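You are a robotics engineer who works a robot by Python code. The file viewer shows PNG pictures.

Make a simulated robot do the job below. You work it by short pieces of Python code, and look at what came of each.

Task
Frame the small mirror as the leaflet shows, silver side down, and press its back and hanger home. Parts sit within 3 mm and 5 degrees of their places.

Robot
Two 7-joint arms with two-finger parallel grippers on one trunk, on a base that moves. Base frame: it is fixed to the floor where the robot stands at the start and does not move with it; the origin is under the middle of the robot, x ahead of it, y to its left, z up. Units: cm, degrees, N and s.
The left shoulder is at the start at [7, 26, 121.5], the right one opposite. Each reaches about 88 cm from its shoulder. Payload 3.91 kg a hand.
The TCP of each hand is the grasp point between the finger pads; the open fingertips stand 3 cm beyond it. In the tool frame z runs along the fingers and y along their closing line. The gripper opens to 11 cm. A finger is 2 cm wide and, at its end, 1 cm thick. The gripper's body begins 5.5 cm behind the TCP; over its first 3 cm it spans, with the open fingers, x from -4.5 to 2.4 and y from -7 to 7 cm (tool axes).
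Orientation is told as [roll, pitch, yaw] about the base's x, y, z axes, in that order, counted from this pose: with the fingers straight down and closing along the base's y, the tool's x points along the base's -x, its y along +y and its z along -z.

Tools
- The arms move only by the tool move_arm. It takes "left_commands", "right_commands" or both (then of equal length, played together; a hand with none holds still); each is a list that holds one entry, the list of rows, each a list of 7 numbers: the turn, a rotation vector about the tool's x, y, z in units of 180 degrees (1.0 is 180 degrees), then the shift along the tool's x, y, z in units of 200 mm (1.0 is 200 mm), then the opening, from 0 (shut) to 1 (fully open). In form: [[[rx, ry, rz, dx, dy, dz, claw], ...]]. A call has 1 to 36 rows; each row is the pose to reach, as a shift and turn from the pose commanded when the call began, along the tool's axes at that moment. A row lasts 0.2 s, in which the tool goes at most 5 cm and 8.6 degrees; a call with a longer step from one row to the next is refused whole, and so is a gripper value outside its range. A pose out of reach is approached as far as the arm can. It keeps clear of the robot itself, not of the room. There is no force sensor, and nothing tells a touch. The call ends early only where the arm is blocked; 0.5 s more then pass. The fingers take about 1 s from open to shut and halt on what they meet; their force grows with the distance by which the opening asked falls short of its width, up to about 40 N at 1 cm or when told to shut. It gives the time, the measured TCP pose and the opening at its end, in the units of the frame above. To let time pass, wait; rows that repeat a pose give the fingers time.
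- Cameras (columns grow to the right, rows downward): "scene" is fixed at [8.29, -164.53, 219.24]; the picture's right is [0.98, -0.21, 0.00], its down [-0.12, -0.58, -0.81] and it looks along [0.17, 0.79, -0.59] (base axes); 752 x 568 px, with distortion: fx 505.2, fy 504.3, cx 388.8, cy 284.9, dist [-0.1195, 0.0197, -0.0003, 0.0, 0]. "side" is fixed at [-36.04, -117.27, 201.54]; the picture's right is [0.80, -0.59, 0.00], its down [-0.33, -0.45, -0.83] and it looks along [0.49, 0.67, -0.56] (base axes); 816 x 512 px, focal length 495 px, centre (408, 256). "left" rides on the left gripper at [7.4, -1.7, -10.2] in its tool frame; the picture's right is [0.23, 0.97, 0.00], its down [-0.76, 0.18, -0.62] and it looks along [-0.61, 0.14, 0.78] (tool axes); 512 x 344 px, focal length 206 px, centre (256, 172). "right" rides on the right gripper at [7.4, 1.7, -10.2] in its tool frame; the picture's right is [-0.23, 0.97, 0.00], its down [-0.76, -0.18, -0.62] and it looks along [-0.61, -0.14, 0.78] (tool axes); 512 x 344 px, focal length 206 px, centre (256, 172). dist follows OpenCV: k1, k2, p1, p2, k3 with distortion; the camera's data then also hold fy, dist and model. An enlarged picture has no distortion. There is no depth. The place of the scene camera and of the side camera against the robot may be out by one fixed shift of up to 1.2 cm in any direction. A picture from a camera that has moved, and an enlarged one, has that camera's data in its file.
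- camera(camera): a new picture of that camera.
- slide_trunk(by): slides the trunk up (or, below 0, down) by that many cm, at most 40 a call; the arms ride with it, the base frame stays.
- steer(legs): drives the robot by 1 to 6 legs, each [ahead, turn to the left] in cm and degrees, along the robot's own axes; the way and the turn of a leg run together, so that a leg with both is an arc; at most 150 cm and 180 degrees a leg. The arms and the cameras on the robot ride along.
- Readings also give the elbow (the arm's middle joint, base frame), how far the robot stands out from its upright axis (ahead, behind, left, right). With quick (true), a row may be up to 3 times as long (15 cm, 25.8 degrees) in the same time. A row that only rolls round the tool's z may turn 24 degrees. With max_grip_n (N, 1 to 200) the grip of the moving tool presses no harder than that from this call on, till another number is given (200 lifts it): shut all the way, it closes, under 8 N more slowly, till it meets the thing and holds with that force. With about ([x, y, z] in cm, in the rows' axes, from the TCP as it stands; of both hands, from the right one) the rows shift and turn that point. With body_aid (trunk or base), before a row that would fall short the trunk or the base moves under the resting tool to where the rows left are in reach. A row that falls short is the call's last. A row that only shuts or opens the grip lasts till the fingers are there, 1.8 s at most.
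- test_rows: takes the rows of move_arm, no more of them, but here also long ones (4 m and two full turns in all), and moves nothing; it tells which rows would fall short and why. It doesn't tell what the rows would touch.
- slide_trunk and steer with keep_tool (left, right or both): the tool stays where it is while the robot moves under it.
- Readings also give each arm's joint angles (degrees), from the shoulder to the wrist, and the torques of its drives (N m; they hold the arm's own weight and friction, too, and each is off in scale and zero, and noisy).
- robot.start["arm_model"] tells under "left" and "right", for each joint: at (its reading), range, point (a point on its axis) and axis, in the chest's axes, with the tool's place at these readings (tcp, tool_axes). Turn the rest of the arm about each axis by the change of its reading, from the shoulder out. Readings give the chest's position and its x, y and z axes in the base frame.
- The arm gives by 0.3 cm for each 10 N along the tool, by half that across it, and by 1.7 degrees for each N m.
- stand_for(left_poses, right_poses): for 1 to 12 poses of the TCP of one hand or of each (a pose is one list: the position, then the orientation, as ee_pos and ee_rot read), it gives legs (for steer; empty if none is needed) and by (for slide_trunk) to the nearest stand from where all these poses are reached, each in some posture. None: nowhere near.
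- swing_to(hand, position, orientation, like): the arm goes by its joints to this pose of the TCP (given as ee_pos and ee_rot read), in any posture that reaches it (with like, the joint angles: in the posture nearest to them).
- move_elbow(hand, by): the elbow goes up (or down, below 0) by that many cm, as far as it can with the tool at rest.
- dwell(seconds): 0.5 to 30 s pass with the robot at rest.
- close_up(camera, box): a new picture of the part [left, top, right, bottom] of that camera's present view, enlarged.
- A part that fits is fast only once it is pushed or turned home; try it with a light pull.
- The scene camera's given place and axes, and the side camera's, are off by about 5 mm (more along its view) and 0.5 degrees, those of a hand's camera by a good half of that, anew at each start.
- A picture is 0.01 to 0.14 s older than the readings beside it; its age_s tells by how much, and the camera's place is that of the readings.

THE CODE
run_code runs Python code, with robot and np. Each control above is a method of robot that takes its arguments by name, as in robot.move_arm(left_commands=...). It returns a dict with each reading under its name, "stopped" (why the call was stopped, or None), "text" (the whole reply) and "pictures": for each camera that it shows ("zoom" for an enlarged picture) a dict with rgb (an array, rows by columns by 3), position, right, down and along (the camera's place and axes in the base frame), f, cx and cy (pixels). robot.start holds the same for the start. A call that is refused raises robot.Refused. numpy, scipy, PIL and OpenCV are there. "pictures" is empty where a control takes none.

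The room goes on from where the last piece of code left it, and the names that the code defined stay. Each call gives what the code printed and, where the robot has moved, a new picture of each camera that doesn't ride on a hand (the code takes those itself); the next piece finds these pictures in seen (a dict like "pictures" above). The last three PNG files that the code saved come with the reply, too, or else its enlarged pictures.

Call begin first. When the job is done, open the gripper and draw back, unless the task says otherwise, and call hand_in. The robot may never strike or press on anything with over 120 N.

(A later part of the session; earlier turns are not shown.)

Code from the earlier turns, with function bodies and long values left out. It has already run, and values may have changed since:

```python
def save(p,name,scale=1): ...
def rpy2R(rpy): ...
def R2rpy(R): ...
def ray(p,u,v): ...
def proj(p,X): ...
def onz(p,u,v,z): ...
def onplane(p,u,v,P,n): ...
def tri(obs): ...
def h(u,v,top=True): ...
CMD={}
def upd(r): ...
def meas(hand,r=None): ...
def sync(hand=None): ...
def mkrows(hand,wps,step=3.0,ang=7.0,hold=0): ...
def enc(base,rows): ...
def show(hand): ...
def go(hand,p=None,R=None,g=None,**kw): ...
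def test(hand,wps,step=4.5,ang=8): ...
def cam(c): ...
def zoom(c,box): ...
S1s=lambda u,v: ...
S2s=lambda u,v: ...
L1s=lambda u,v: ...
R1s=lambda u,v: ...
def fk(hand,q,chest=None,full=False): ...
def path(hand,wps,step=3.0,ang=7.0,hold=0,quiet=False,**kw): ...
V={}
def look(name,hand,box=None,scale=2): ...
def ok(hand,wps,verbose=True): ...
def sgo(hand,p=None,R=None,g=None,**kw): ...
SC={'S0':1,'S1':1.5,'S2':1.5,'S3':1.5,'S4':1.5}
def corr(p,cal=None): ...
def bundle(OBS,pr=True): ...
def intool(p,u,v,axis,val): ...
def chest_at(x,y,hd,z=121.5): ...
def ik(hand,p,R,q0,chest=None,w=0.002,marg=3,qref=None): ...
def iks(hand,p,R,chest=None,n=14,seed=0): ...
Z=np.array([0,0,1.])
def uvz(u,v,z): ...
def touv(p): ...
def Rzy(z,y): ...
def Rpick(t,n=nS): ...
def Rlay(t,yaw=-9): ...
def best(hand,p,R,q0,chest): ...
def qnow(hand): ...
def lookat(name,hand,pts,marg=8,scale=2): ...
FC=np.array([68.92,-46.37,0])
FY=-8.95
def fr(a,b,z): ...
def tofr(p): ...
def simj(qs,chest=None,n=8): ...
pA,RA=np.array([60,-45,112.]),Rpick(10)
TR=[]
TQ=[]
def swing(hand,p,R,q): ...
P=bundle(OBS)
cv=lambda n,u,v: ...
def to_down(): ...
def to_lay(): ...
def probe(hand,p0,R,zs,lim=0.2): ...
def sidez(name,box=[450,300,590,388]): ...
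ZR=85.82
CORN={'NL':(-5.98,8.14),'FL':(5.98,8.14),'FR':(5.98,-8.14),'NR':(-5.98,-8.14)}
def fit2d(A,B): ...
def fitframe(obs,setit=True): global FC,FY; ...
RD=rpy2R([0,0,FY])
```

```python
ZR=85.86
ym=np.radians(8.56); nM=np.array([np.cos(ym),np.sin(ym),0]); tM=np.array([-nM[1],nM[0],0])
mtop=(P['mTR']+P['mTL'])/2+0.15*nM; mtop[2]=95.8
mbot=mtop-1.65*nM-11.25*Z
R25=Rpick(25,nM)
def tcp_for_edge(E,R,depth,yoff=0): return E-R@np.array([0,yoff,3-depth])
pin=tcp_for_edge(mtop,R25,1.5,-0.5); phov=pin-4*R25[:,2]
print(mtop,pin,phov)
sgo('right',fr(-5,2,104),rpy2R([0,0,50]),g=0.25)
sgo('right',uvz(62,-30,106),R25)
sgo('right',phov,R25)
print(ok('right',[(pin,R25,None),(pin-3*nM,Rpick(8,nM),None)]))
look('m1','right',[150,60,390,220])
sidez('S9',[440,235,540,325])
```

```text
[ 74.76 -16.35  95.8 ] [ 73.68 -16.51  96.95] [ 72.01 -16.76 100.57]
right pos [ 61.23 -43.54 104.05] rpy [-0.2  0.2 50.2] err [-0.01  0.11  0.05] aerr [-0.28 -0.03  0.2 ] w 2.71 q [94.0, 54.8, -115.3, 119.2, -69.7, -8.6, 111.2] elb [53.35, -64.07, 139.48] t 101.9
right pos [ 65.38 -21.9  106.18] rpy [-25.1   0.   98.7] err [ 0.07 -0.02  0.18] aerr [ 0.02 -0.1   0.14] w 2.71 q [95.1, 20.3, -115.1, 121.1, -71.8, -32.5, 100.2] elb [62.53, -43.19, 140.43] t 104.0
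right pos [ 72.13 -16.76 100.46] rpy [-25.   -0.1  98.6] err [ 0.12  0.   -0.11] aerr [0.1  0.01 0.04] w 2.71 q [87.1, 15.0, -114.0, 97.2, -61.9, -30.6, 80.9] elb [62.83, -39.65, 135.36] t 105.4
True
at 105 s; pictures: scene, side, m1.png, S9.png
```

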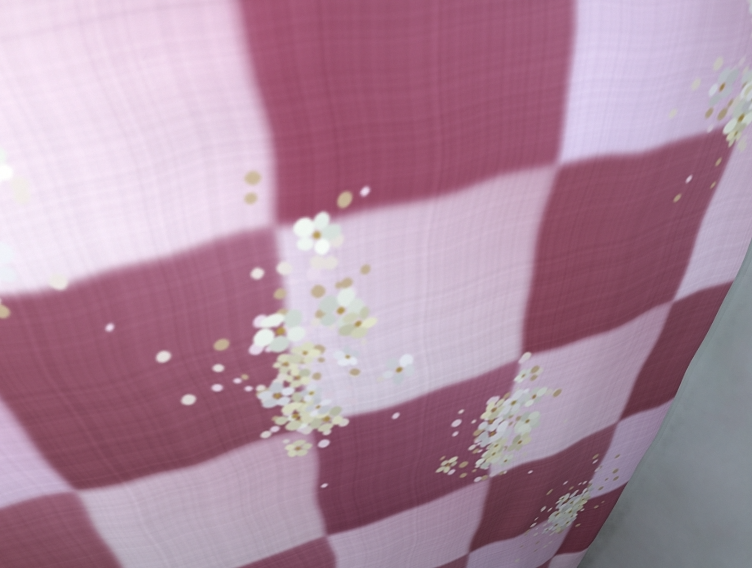

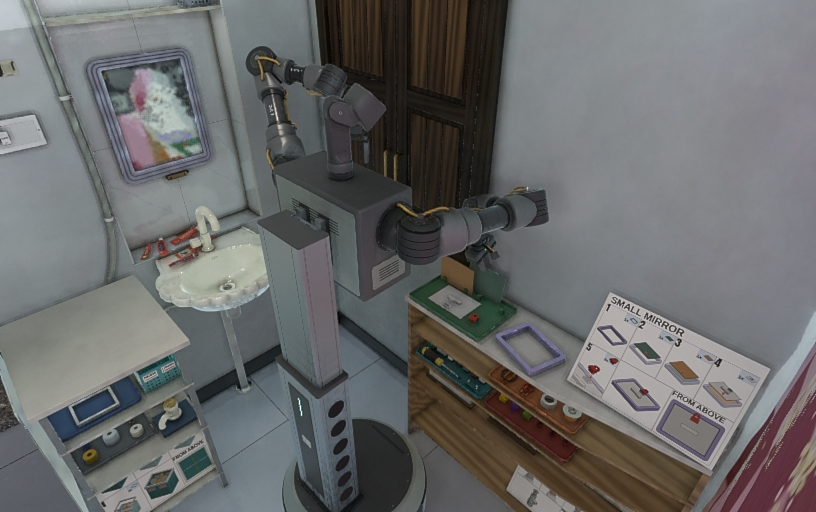

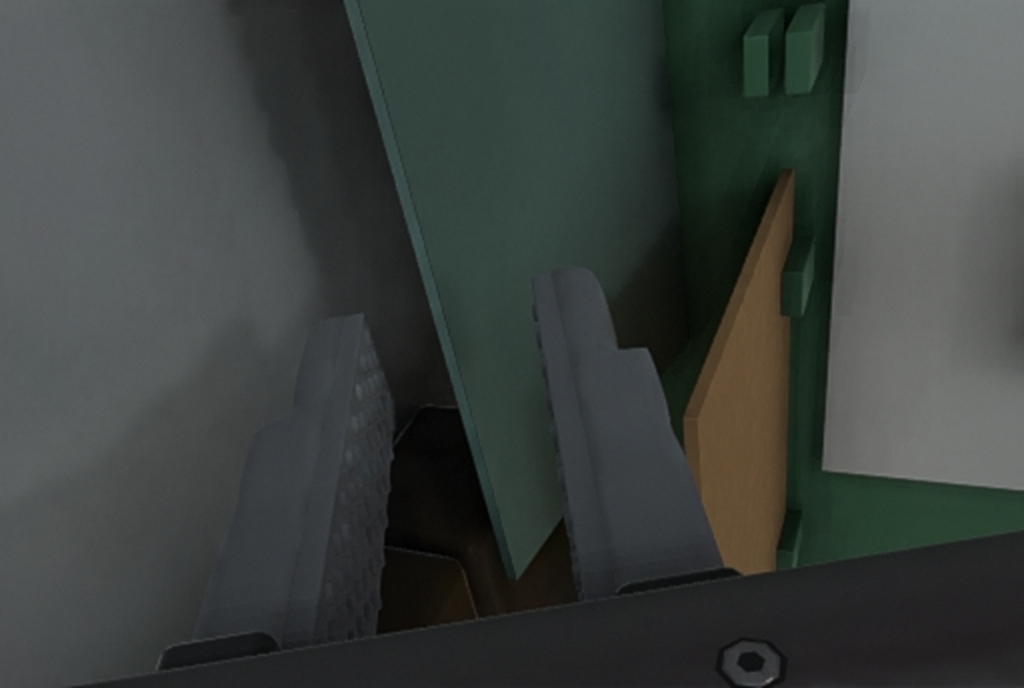

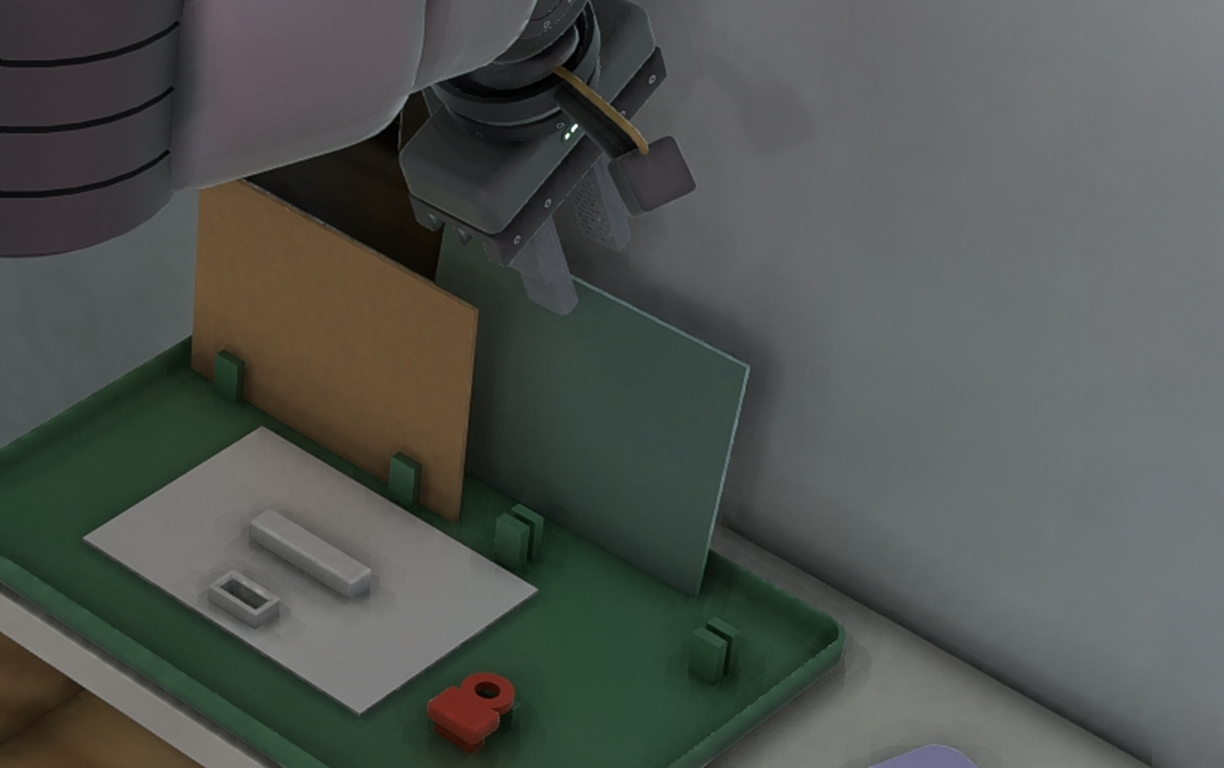

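```python
p=corr(V['m1'])
print(proj(p,[P['mTL'],P['cTR']])*2)
for uv in [(357,0),(345,0),(517,578),(508,572)]: 
    X=onz(p,uv[0]/2,uv[1]/2,95.8); print(uv,(X-mtop)@nM,(X-mtop)@tM)
go('right',pin,R25,step=1.0)
look('m2','right',[150,60,390,220])
sidez('S10',[440,235,540,325])
```

```text
[[518.91 574.93]
 [700.99 415.74]]
(357, 0) -0.045239138998868125 -5.153078230118431
(345, 0) 0.17374553275827184 -5.184276952741461
(517, 578) -0.12515349122332323 7.959574836302181
(508, 572) 0.08373842270040321 7.790951728408647
right pos [ 73.72 -16.58  96.76] rpy [-25.   -0.1  98.6] err [ 0.04 -0.07 -0.19] aerr [0.1  0.01 0.04] w 2.71 q [83.6, 13.7, -116.3, 89.6, -55.5, -30.3, 74.2] elb [62.53, -39.02, 132.6] t 106.5
at 107 s; pictures: scene, side, m2.png, S10.png
```

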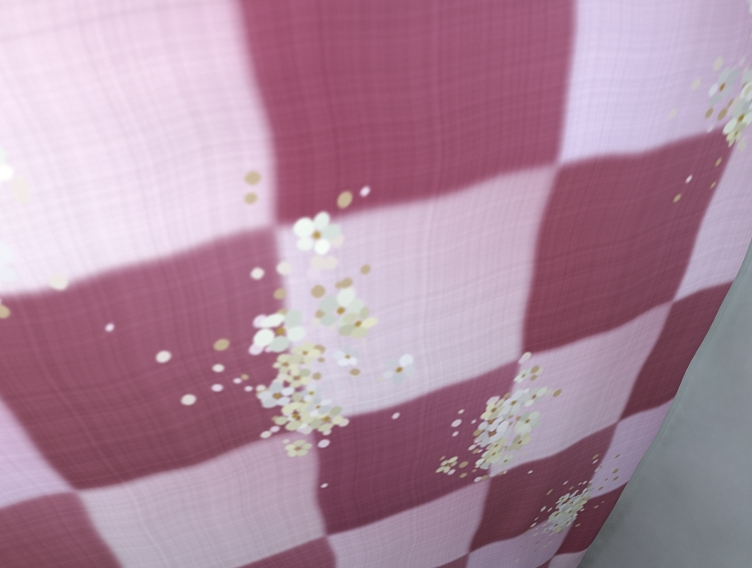

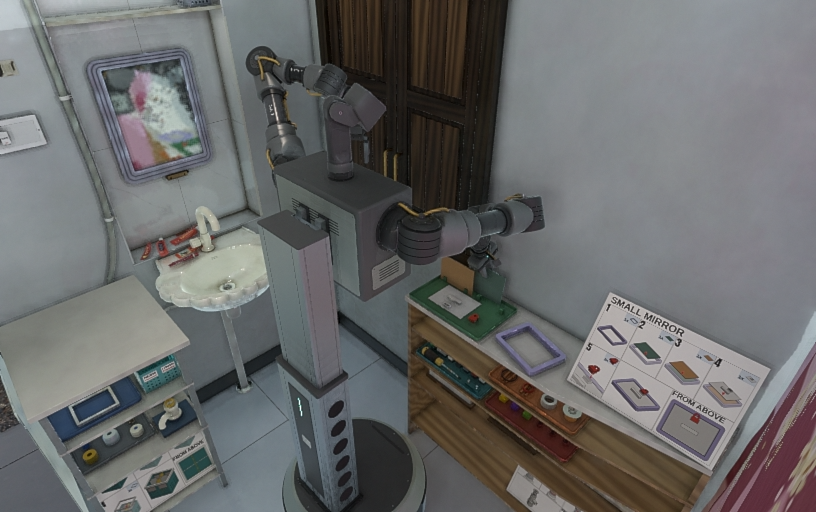

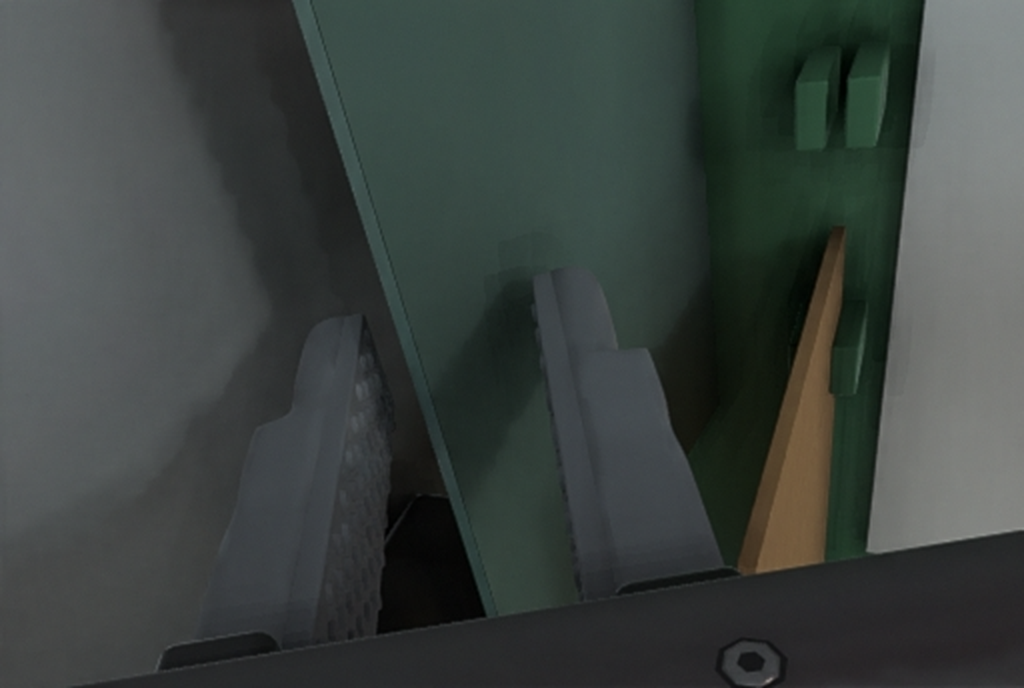

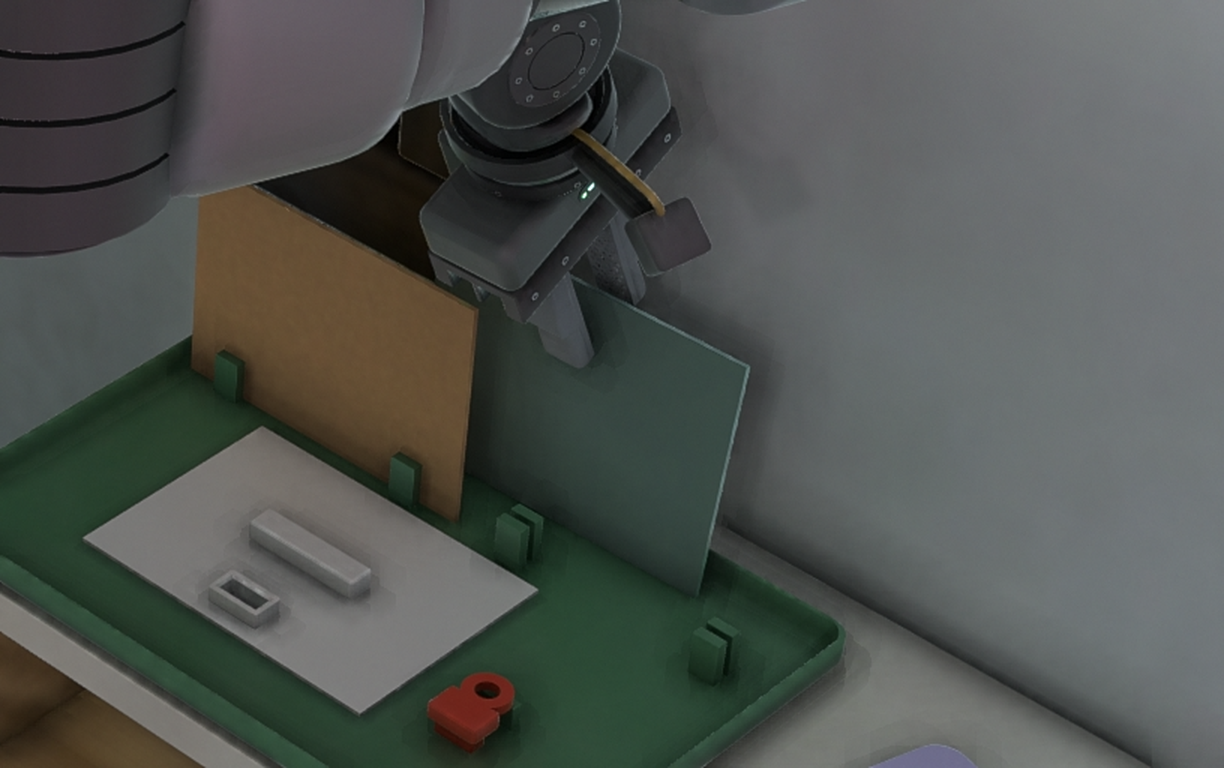

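```python
def mpose(phi,tilt,depth=1.6):
    f=np.radians(phi); E=mbot+11.37*(-nM*np.sin(f)+Z*np.cos(f)); R=Rpick(tilt,nM)
    return tcp_for_edge(E,R,depth,-depth/2*np.tan(np.radians(tilt-phi))),R
wps=[(*mpose(-8.3,24),1.9/11),(*mpose(-4,19.5),1.6/11),(*mpose(0,15),1.25/11),(*mpose(3,10.5),1.0/11),(*mpose(6,6),0.9/11)]
assert ok('right',wps)
path('right',wps,step=0.25,ang=1.5,hold=2)
look('m3','right',[150,0,420,200])
sidez('S11',[440,235,540,325])
```

```text
right pos [ 71.94 -16.72  97.2 ] rpy [-6.1 -0.1 98.5] err [ 0.13  0.07 -0.05] aerr [ 0.11 -0.08 -0.06] w 1.02 q [84.3, 11.6, -112.3, 79.6, -63.8, -7.1, 69.2] elb [62.86, -37.46, 133.55] t 110.2
at 110 s; pictures: scene, side, m3.png, S11.png
```

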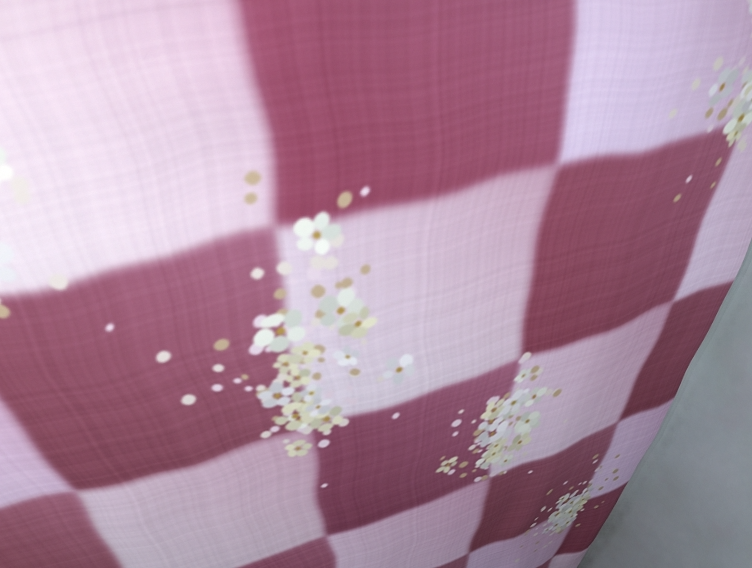

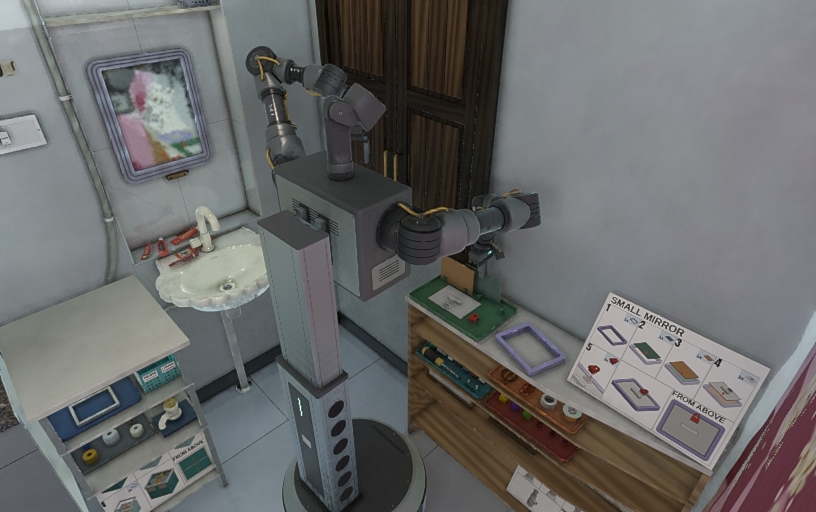

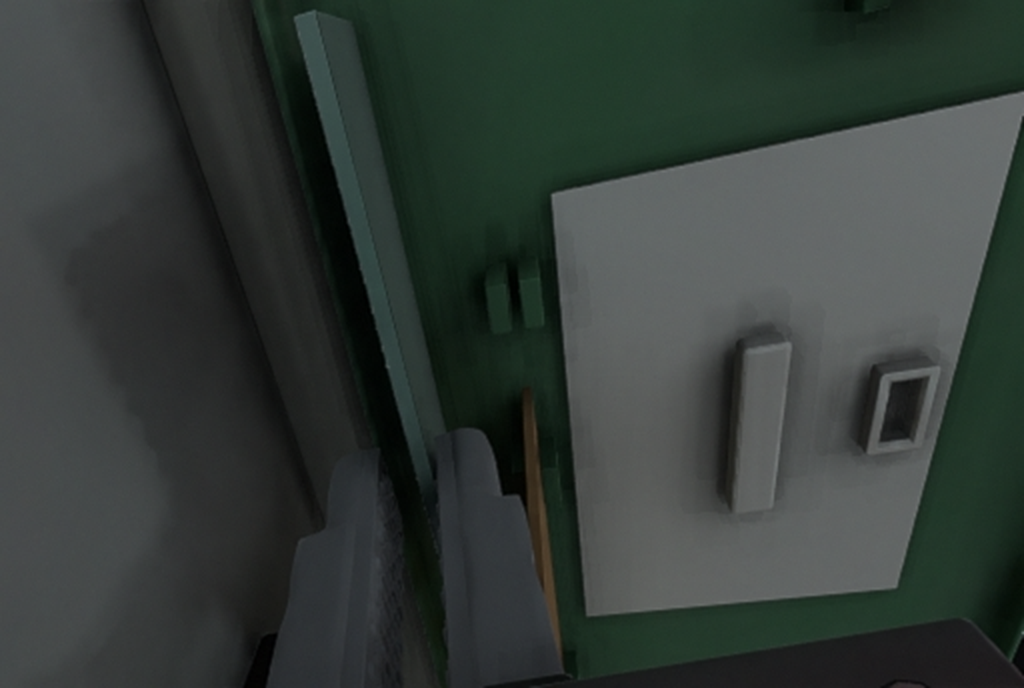

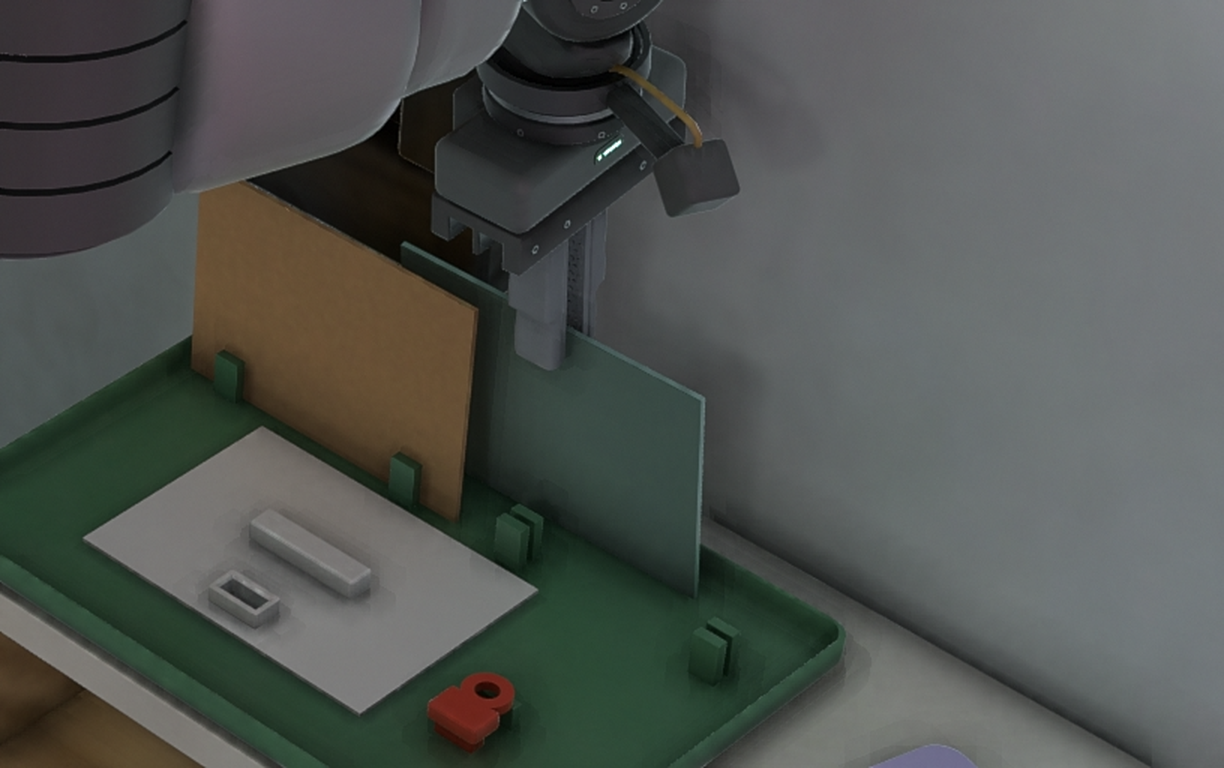

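```python
go('right',g=0.0,hold=5,max_grip_n=30)
p_,R_,_=CMD['right']
go('right',p_+2*Z,step=0.5)
look('m4','right',[150,0,420,200])
sidez('S12',[440,235,540,325])
```

```text
right pos [ 71.95 -16.69  97.19] rpy [-6.  -0.1 98.5] err [ 0.14  0.1  -0.06] aerr [ 0.1   0.01 -0.06] w 0.22 q [84.3, 11.5, -112.3, 79.4, -63.8, -6.9, 69.1] elb [62.73, -37.28, 133.27] t 111.8
right pos [ 71.76 -16.73  99.26] rpy [-6.1 -0.1 98.5] err [-0.05  0.06  0.01] aerr [ 0.11 -0.08 -0.06] w 0.22 q [85.5, 12.0, -111.8, 81.1, -64.9, -6.6, 70.1] elb [63.12, -37.55, 134.97] t 113.1
at 113 s; pictures: scene, side, m4.png, S12.png
```

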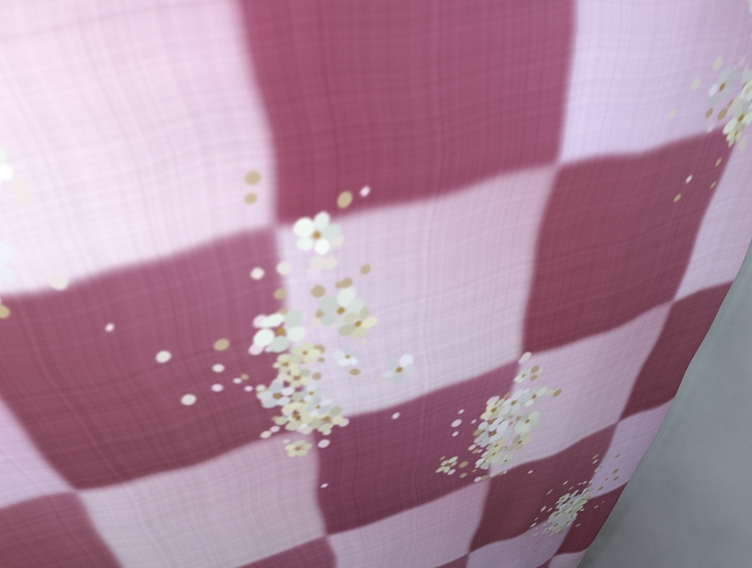

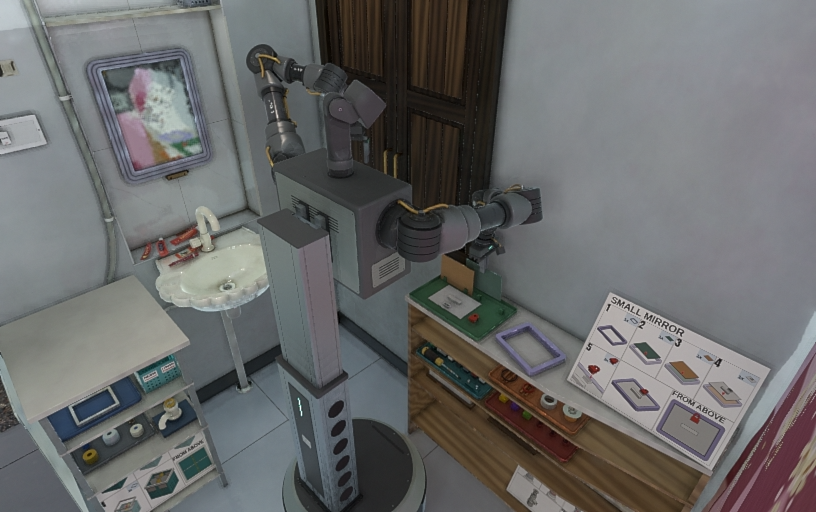

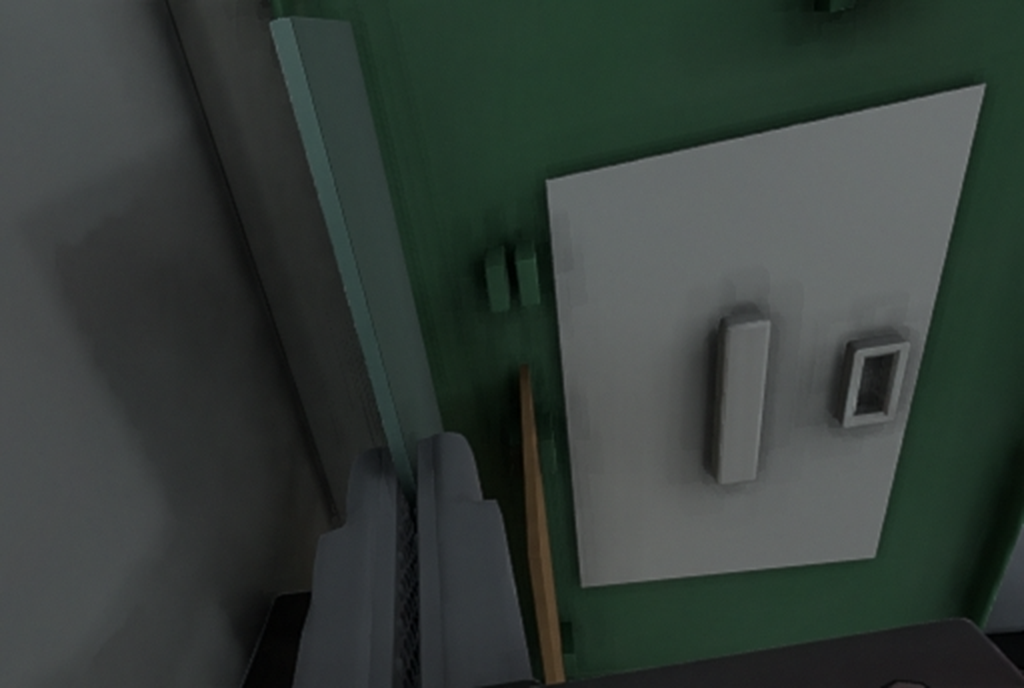

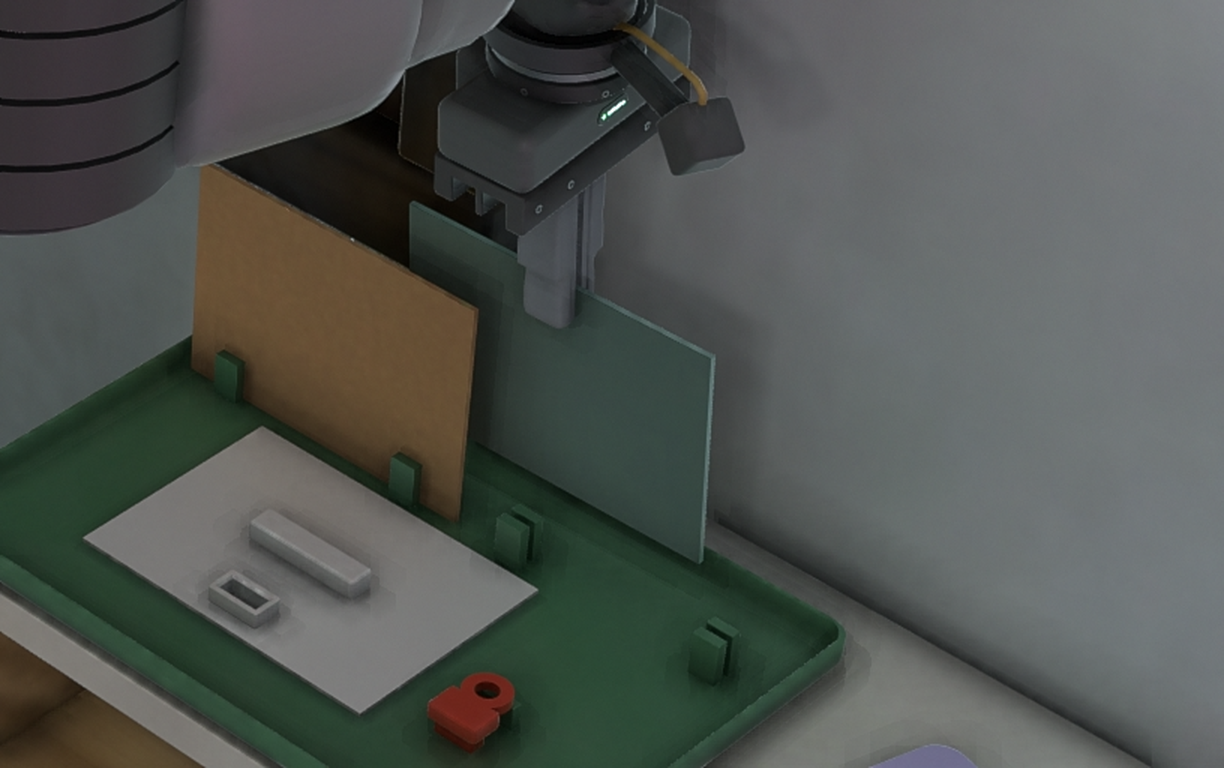

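```python
p_,R_,_=CMD['right']
wps=[(p_+2*Z-3*tM,R_,None),(p_+4*Z-10*tM,R_,None),(p_+12*Z-20*tM-6*nM,RA,None),(pA,RA,None)]
assert ok('right',wps)
path('right',wps,step=2)
for i in (3,5): swing('right',*TR[i],TQ[i])
sidez('S13',[420,190,600,340])
look('m5','right',[150,0,420,200])
```

```text
right pos [ 60.12 -45.24 112.05] rpy [-9.8  0.  97.5] err [ 0.12 -0.24  0.05] aerr [-0.03  0.2   0.2 ] w 0.22 q [108.2, 62.6, -117.0, 133.3, -73.2, -10.5, 69.8] elb [49.05, -67.19, 144.17] t 117.7
right pos [ 50.72 -39.84 110.58] rpy [  4.  -47.9  84. ] err [ 0.07 -0.03 -0.05] aerr [-0.27 -0.19 -0.08] w 0.22 q [78.0, 88.4, -104.2, 133.1, -33.8, 13.8, 53.5] elb [34.59, -75.28, 137.77] t 119.8
right pos [ 49.53 -37.05 114.95] rpy [ 68.1 -60.1  10.7] err [-0.03  0.    0.12] aerr [-0.13  0.15 -0.05] w 0.22 q [64.2, 90.9, -113.5, 131.4, 6.4, 29.8, 74.5] elb [32.66, -75.52, 137.39] t 121.9
at 122 s; pictures: scene, side, S13.png, m5.png
```

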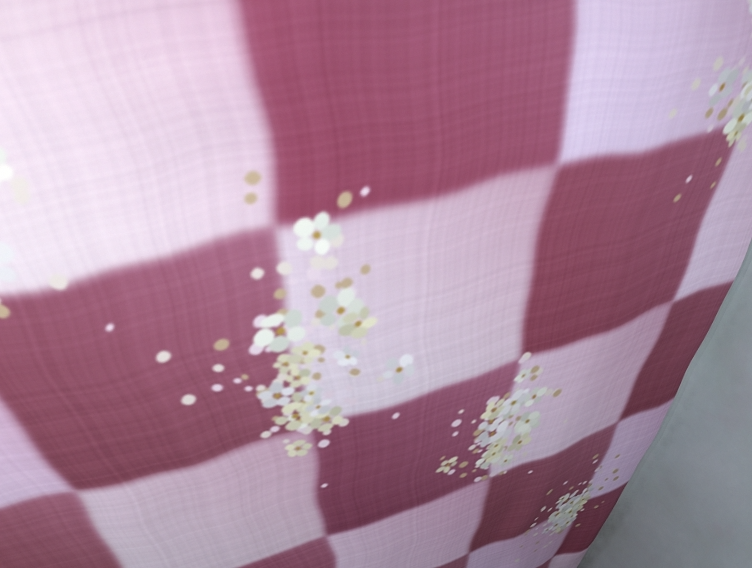

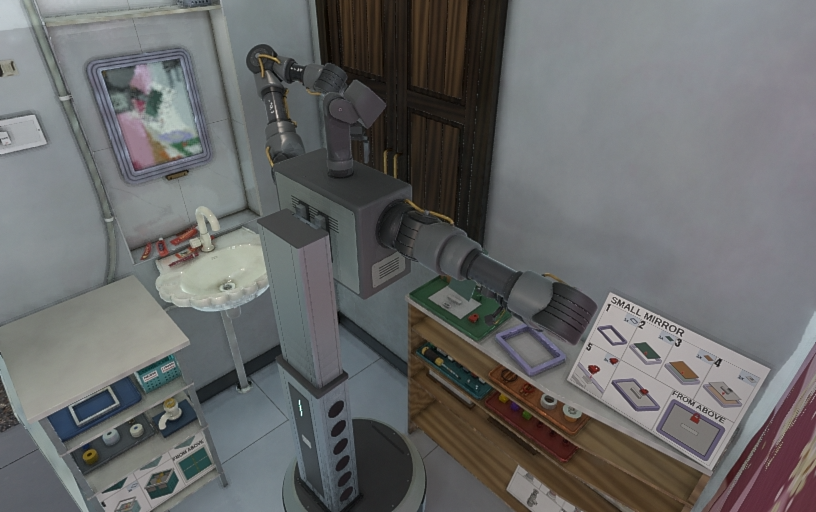

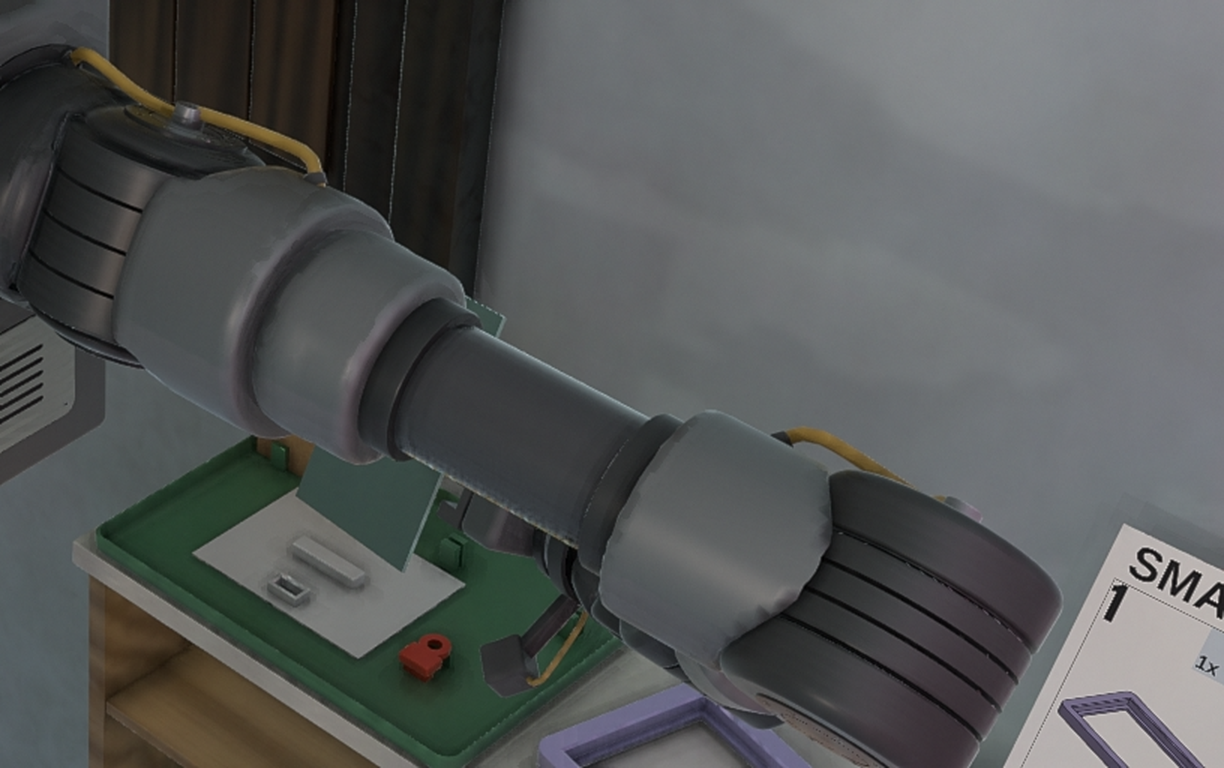

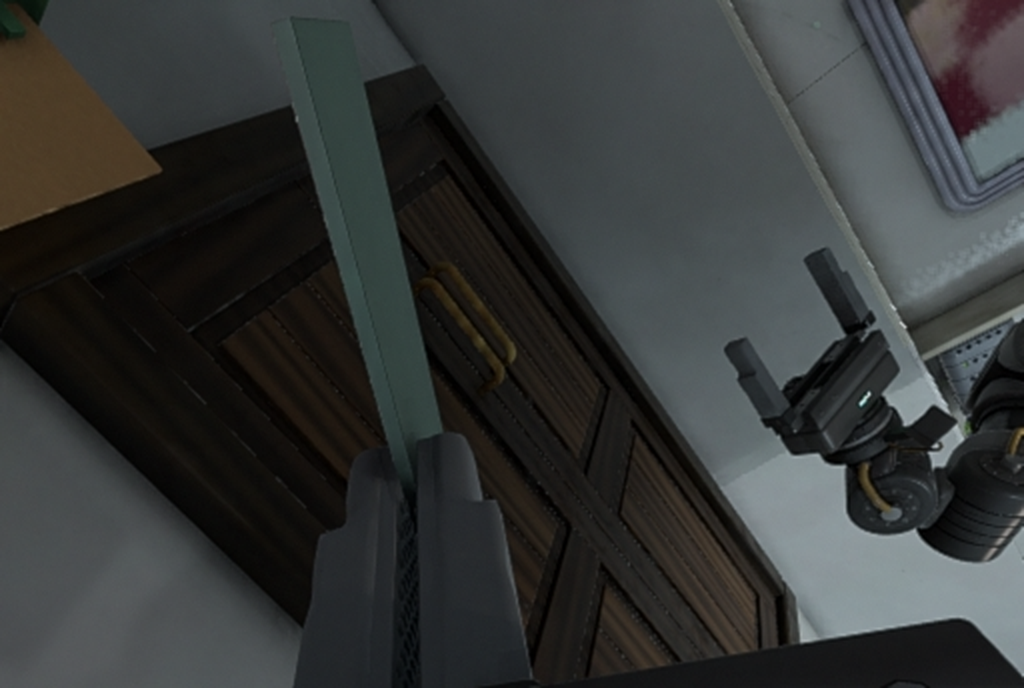

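```python
for i in (7,10): swing('right',*TR[i],TQ[i])
sgo('right',fr(-10.2,0,94),Rlay(10,FY),step=2)
sidez('S14',[465,290,590,385])
look('m6','right',[100,0,370,200])
```

```text
right pos [ 54.88 -37.61 115.08] rpy [ 96.1 -30.1 -40.9] err [-0.1  -0.11 -0.05] aerr [-0.18 -0.08 -0.18] w 0.22 q [-7.4, 78.4, -56.5, 131.1, 40.0, 17.4, 102.1] elb [31.17, -74.59, 128.88] t 124.9
right pos [ 57.07 -44.58 100.97] rpy [ 74.8   0.2 -99.1] err [ 0.07 -0.08 -0.03] aerr [ 0.23  0.17 -0.1 ] w 0.22 q [-29.4, 23.6, -20.1, 128.0, 45.9, -23.2, 95.4] elb [12.82, -54.93, 106.96] t 127.5
right pos [ 55.75 -44.87  93.94] rpy [ 79.9  -0.1 -99.2] err [-0.04 -0.04 -0.06] aerr [-0.08  0.11 -0.33] w 0.22 q [-29.9, 21.4, -21.5, 111.4, 44.7, -4.9, 104.7] elb [11.9, -53.61, 106.58] t 128.8
at 129 s; pictures: scene, side, S14.png, m6.png
```

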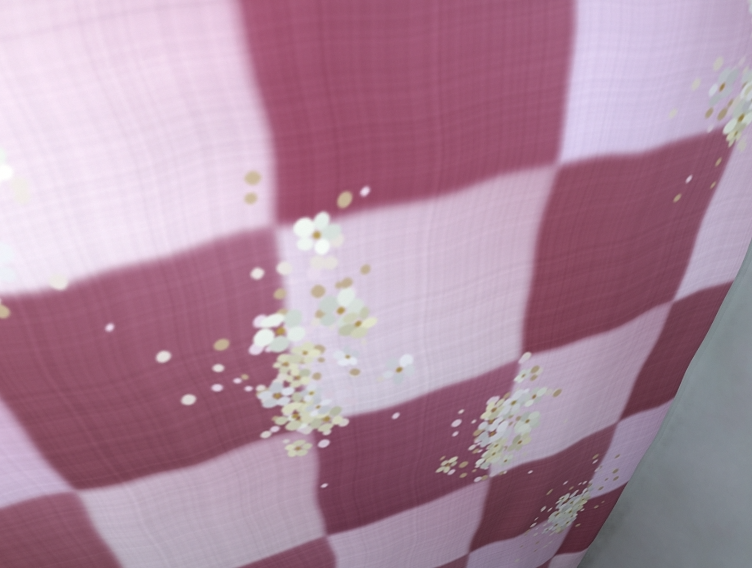

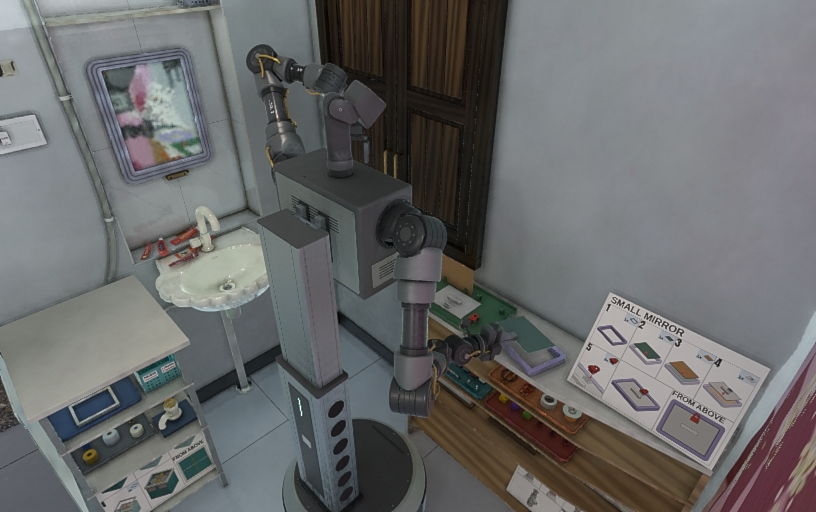

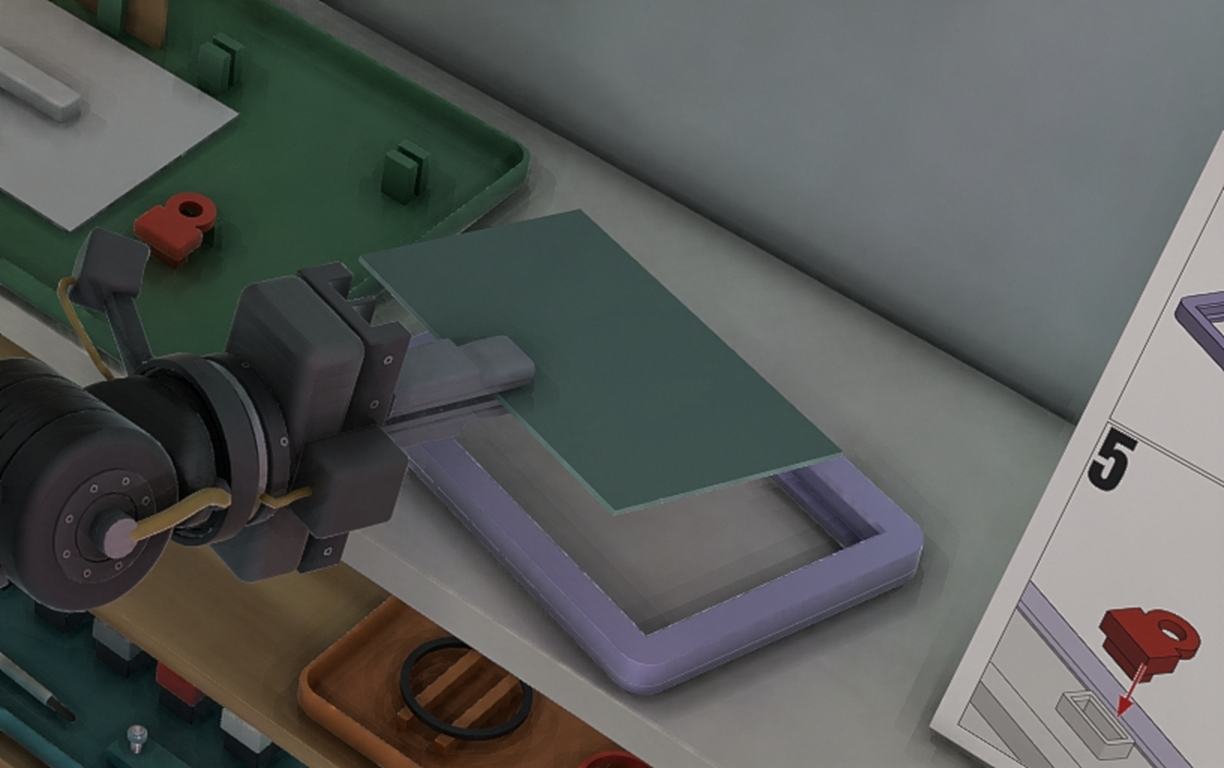

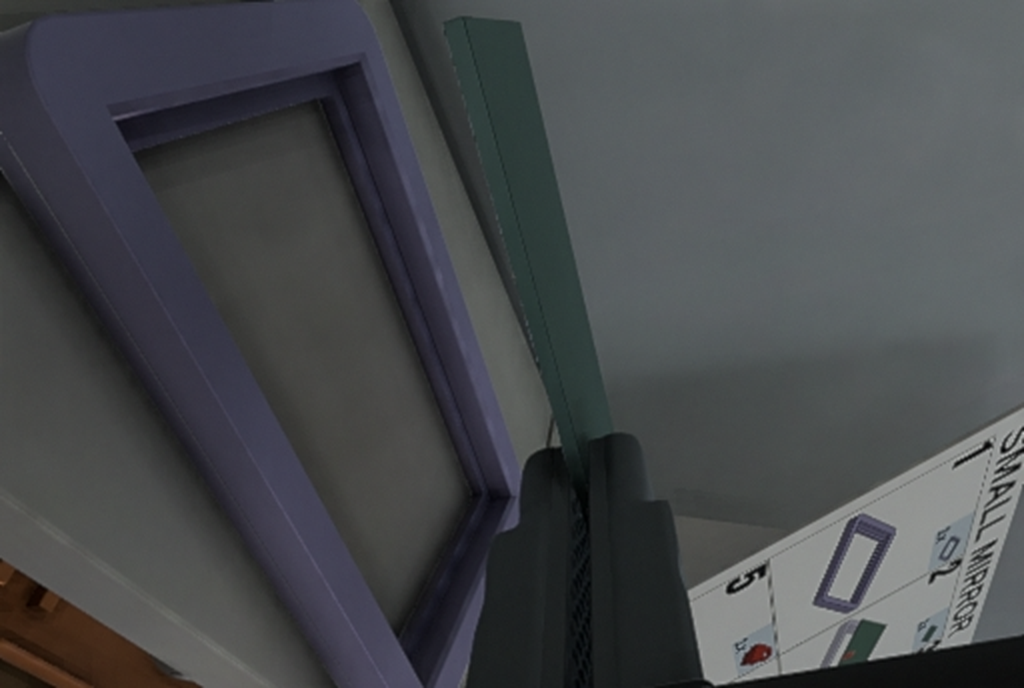

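```python
def plate_in_tool(view,uvs,yv,tcp=None):
    tp,tR=tcp or meas('right')
    return np.array([tR.T@(onplane(*cv(view,*uv),tp+tR[:,1]*yv,tR[:,1])-tp) for uv in uvs])
print(plate_in_tool('S14',[(359,256),(580,209),(843,455),(616,510)],0.12))
p=corr(V['m6'])
print(intool(p,465/2,16/2,2,1.4),intool(p,445/2,22/2,2,1.4),intool(p,520/2,24/2,2,12.77),intool(p,465/2,16/2,1,0.12),intool(p,520/2,24/2,1,0.12))
fitframe([('m6','NL',(106,108)),('m6','FL',(364,54)),('m6','FR',(518,497)),('S14','FR',(886,534)),('S14','NR',(648,636))],False)
for nm,p_,R_ in [('obs',[58,-24,112],rpy2R([0,-25,-70])),('obs2',[58,-20,108],rpy2R([-25,-20,0])),('obs3',[56,-22,110],rpy2R([0,-25,-50]))]:
    print(nm); iks('left',p_,R_,n=8)
show('left')
```

```text
[[ 7.99  0.12  1.38]
 [ 7.97  0.12 12.91]
 [-8.1   0.12 12.81]
 [-7.89  0.12  1.55]]
[7.73 0.08 1.4 ] [ 7.73 -0.2   1.4 ] [ 7.76 -0.03 12.77] [7.72 0.12 1.04] [ 7.71  0.12 10.54]
frame [ 65.71 -46.38] -8.36 res  [0.03 0.15 0.09 0.07 0.22]
obs
   [ 76. -10. -77.  92. -81. -22. 105.] elbow [ 53.6    9.24 130.62]
obs2
   [ 65.  -2. -75. 102. -81. -40. 166.] elbow [ 51.48  13.81 123.75]
   [ 108.  -14. -130.  108.  -24.  -21. -169.] elbow [ 53.16   6.94 148.24]
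obs3
   [ 78.  -9. -86. 101. -81. -29. 136.] elbow [ 53.85   9.36 131.73]
left pos [ 41.66  22.2  136.17] rpy [ 0.  -0.1 44.8] err [-0.02  0.04  0.13] aerr [0. 0. 0.] w 11.01 q [156.2, 48.9, -119.2, 139.9, -74.0, 44.1, -148.1] elb [24.93, 41.18, 162.97] t 128.8
at 129 s; pictures: none, as the robot has not moved
```

```python
sgo('left',[46,16,130],rpy2R([0,0,60]))
wps=[(None,rpy2R([0,0,y]),None) for y in (140,220,290)]
assert ok('left',wps); path('left',wps,ang=20)
pL,RL=np.array([60,-32,110.]),rpy2R([0,-15,-75])
print(ok('left',[([56,-10,122],rpy2R([0,-10,-70]),None),(pL,RL,None)]))
iks('left',pL,RL,n=8)
```

```text
left pos [ 46.08  15.91 130.05] rpy [ 0.3  0.1 60.3] err [ 0.08 -0.09  0.05] aerr [0.06 0.31 0.3 ] w 11.01 q [141.6, 37.5, -118.0, 139.4, -63.4, 30.4, -119.7] elb [34.2, 36.79, 163.28] t 130.1
TEST: left hand would fall short: row 25, 26, 27, 28, 29, 30, 31 (row 25: joint 5, 7 at its end (1 is at the shoulder); short by 0.2 cm and 122.0 degrees; another posture of the arm reaches the last pose; with body_aid the robot looks for a place from which the rows are in reach)
Traceback (most recent call last):
  File "code38", line 4, in <module>
    assert ok('left',wps); path('left',wps,ang=20)
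           ~~^^^^^^^^^^^^
AssertionError
at 130 s; pictures: scene, side
```

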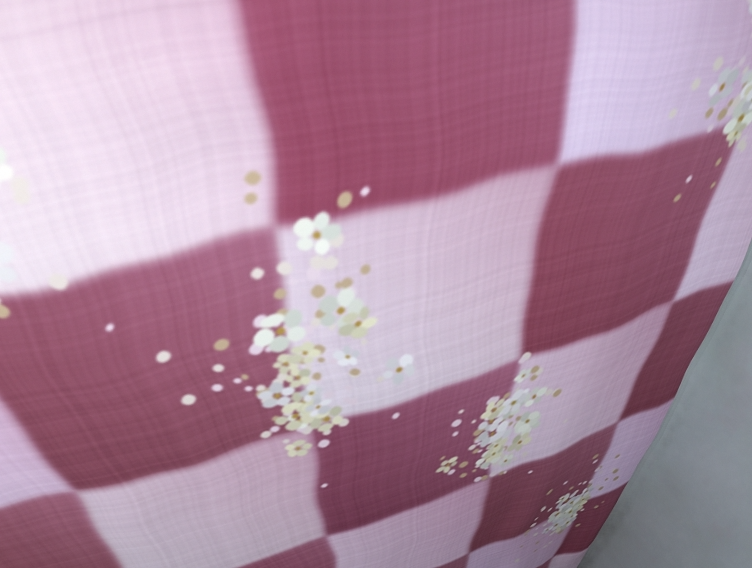

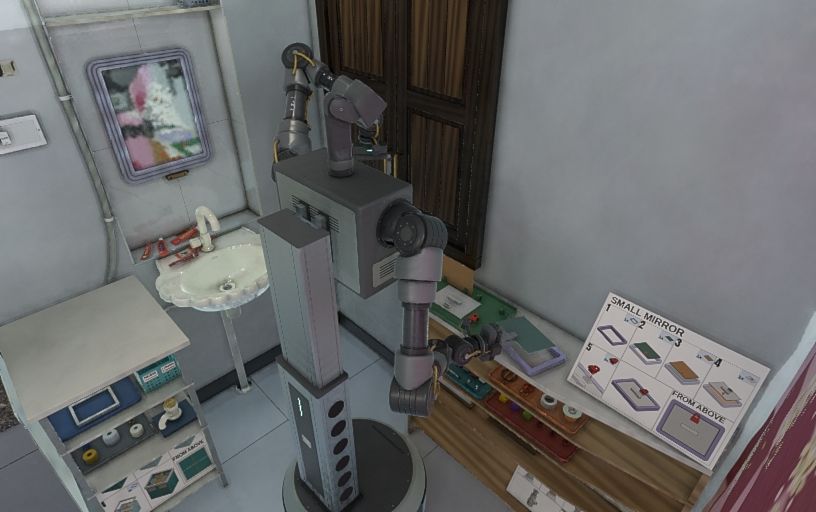

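```python
sgo('left',None,rpy2R([0,0,175]),ang=20)
sgo('left',None,rpy2R([0,0,290]),ang=20)
pL,RL=np.array([60,-30,110.]),rpy2R([0,-20,-75])
print(ok('left',[([56,-10,122],rpy2R([0,-10,-70]),None),(pL,RL,None)]))
iks('left',pL,RL,n=8)
```

```text
left pos [ 45.95  15.88 130.06] rpy [  0.4  -0.1 175.1] err [-0.05 -0.12  0.06] aerr [-0.39  0.13  0.1 ] w 11.01 q [143.9, 36.6, -121.1, 139.3, -60.5, 30.4, -4.9] elb [33.59, 35.89, 164.12] t 132.3
left pos [ 45.97  15.85 130.21] rpy [ -0.2   0.2 -69.7] err [-0.03 -0.15  0.21] aerr [0.12 0.26 0.3 ] w 11.01 q [145.8, 35.1, -124.6, 139.0, -57.8, 30.2, 109.9] elb [33.31, 35.3, 164.94] t 134.0
True
at 134 s; pictures: scene, side
```

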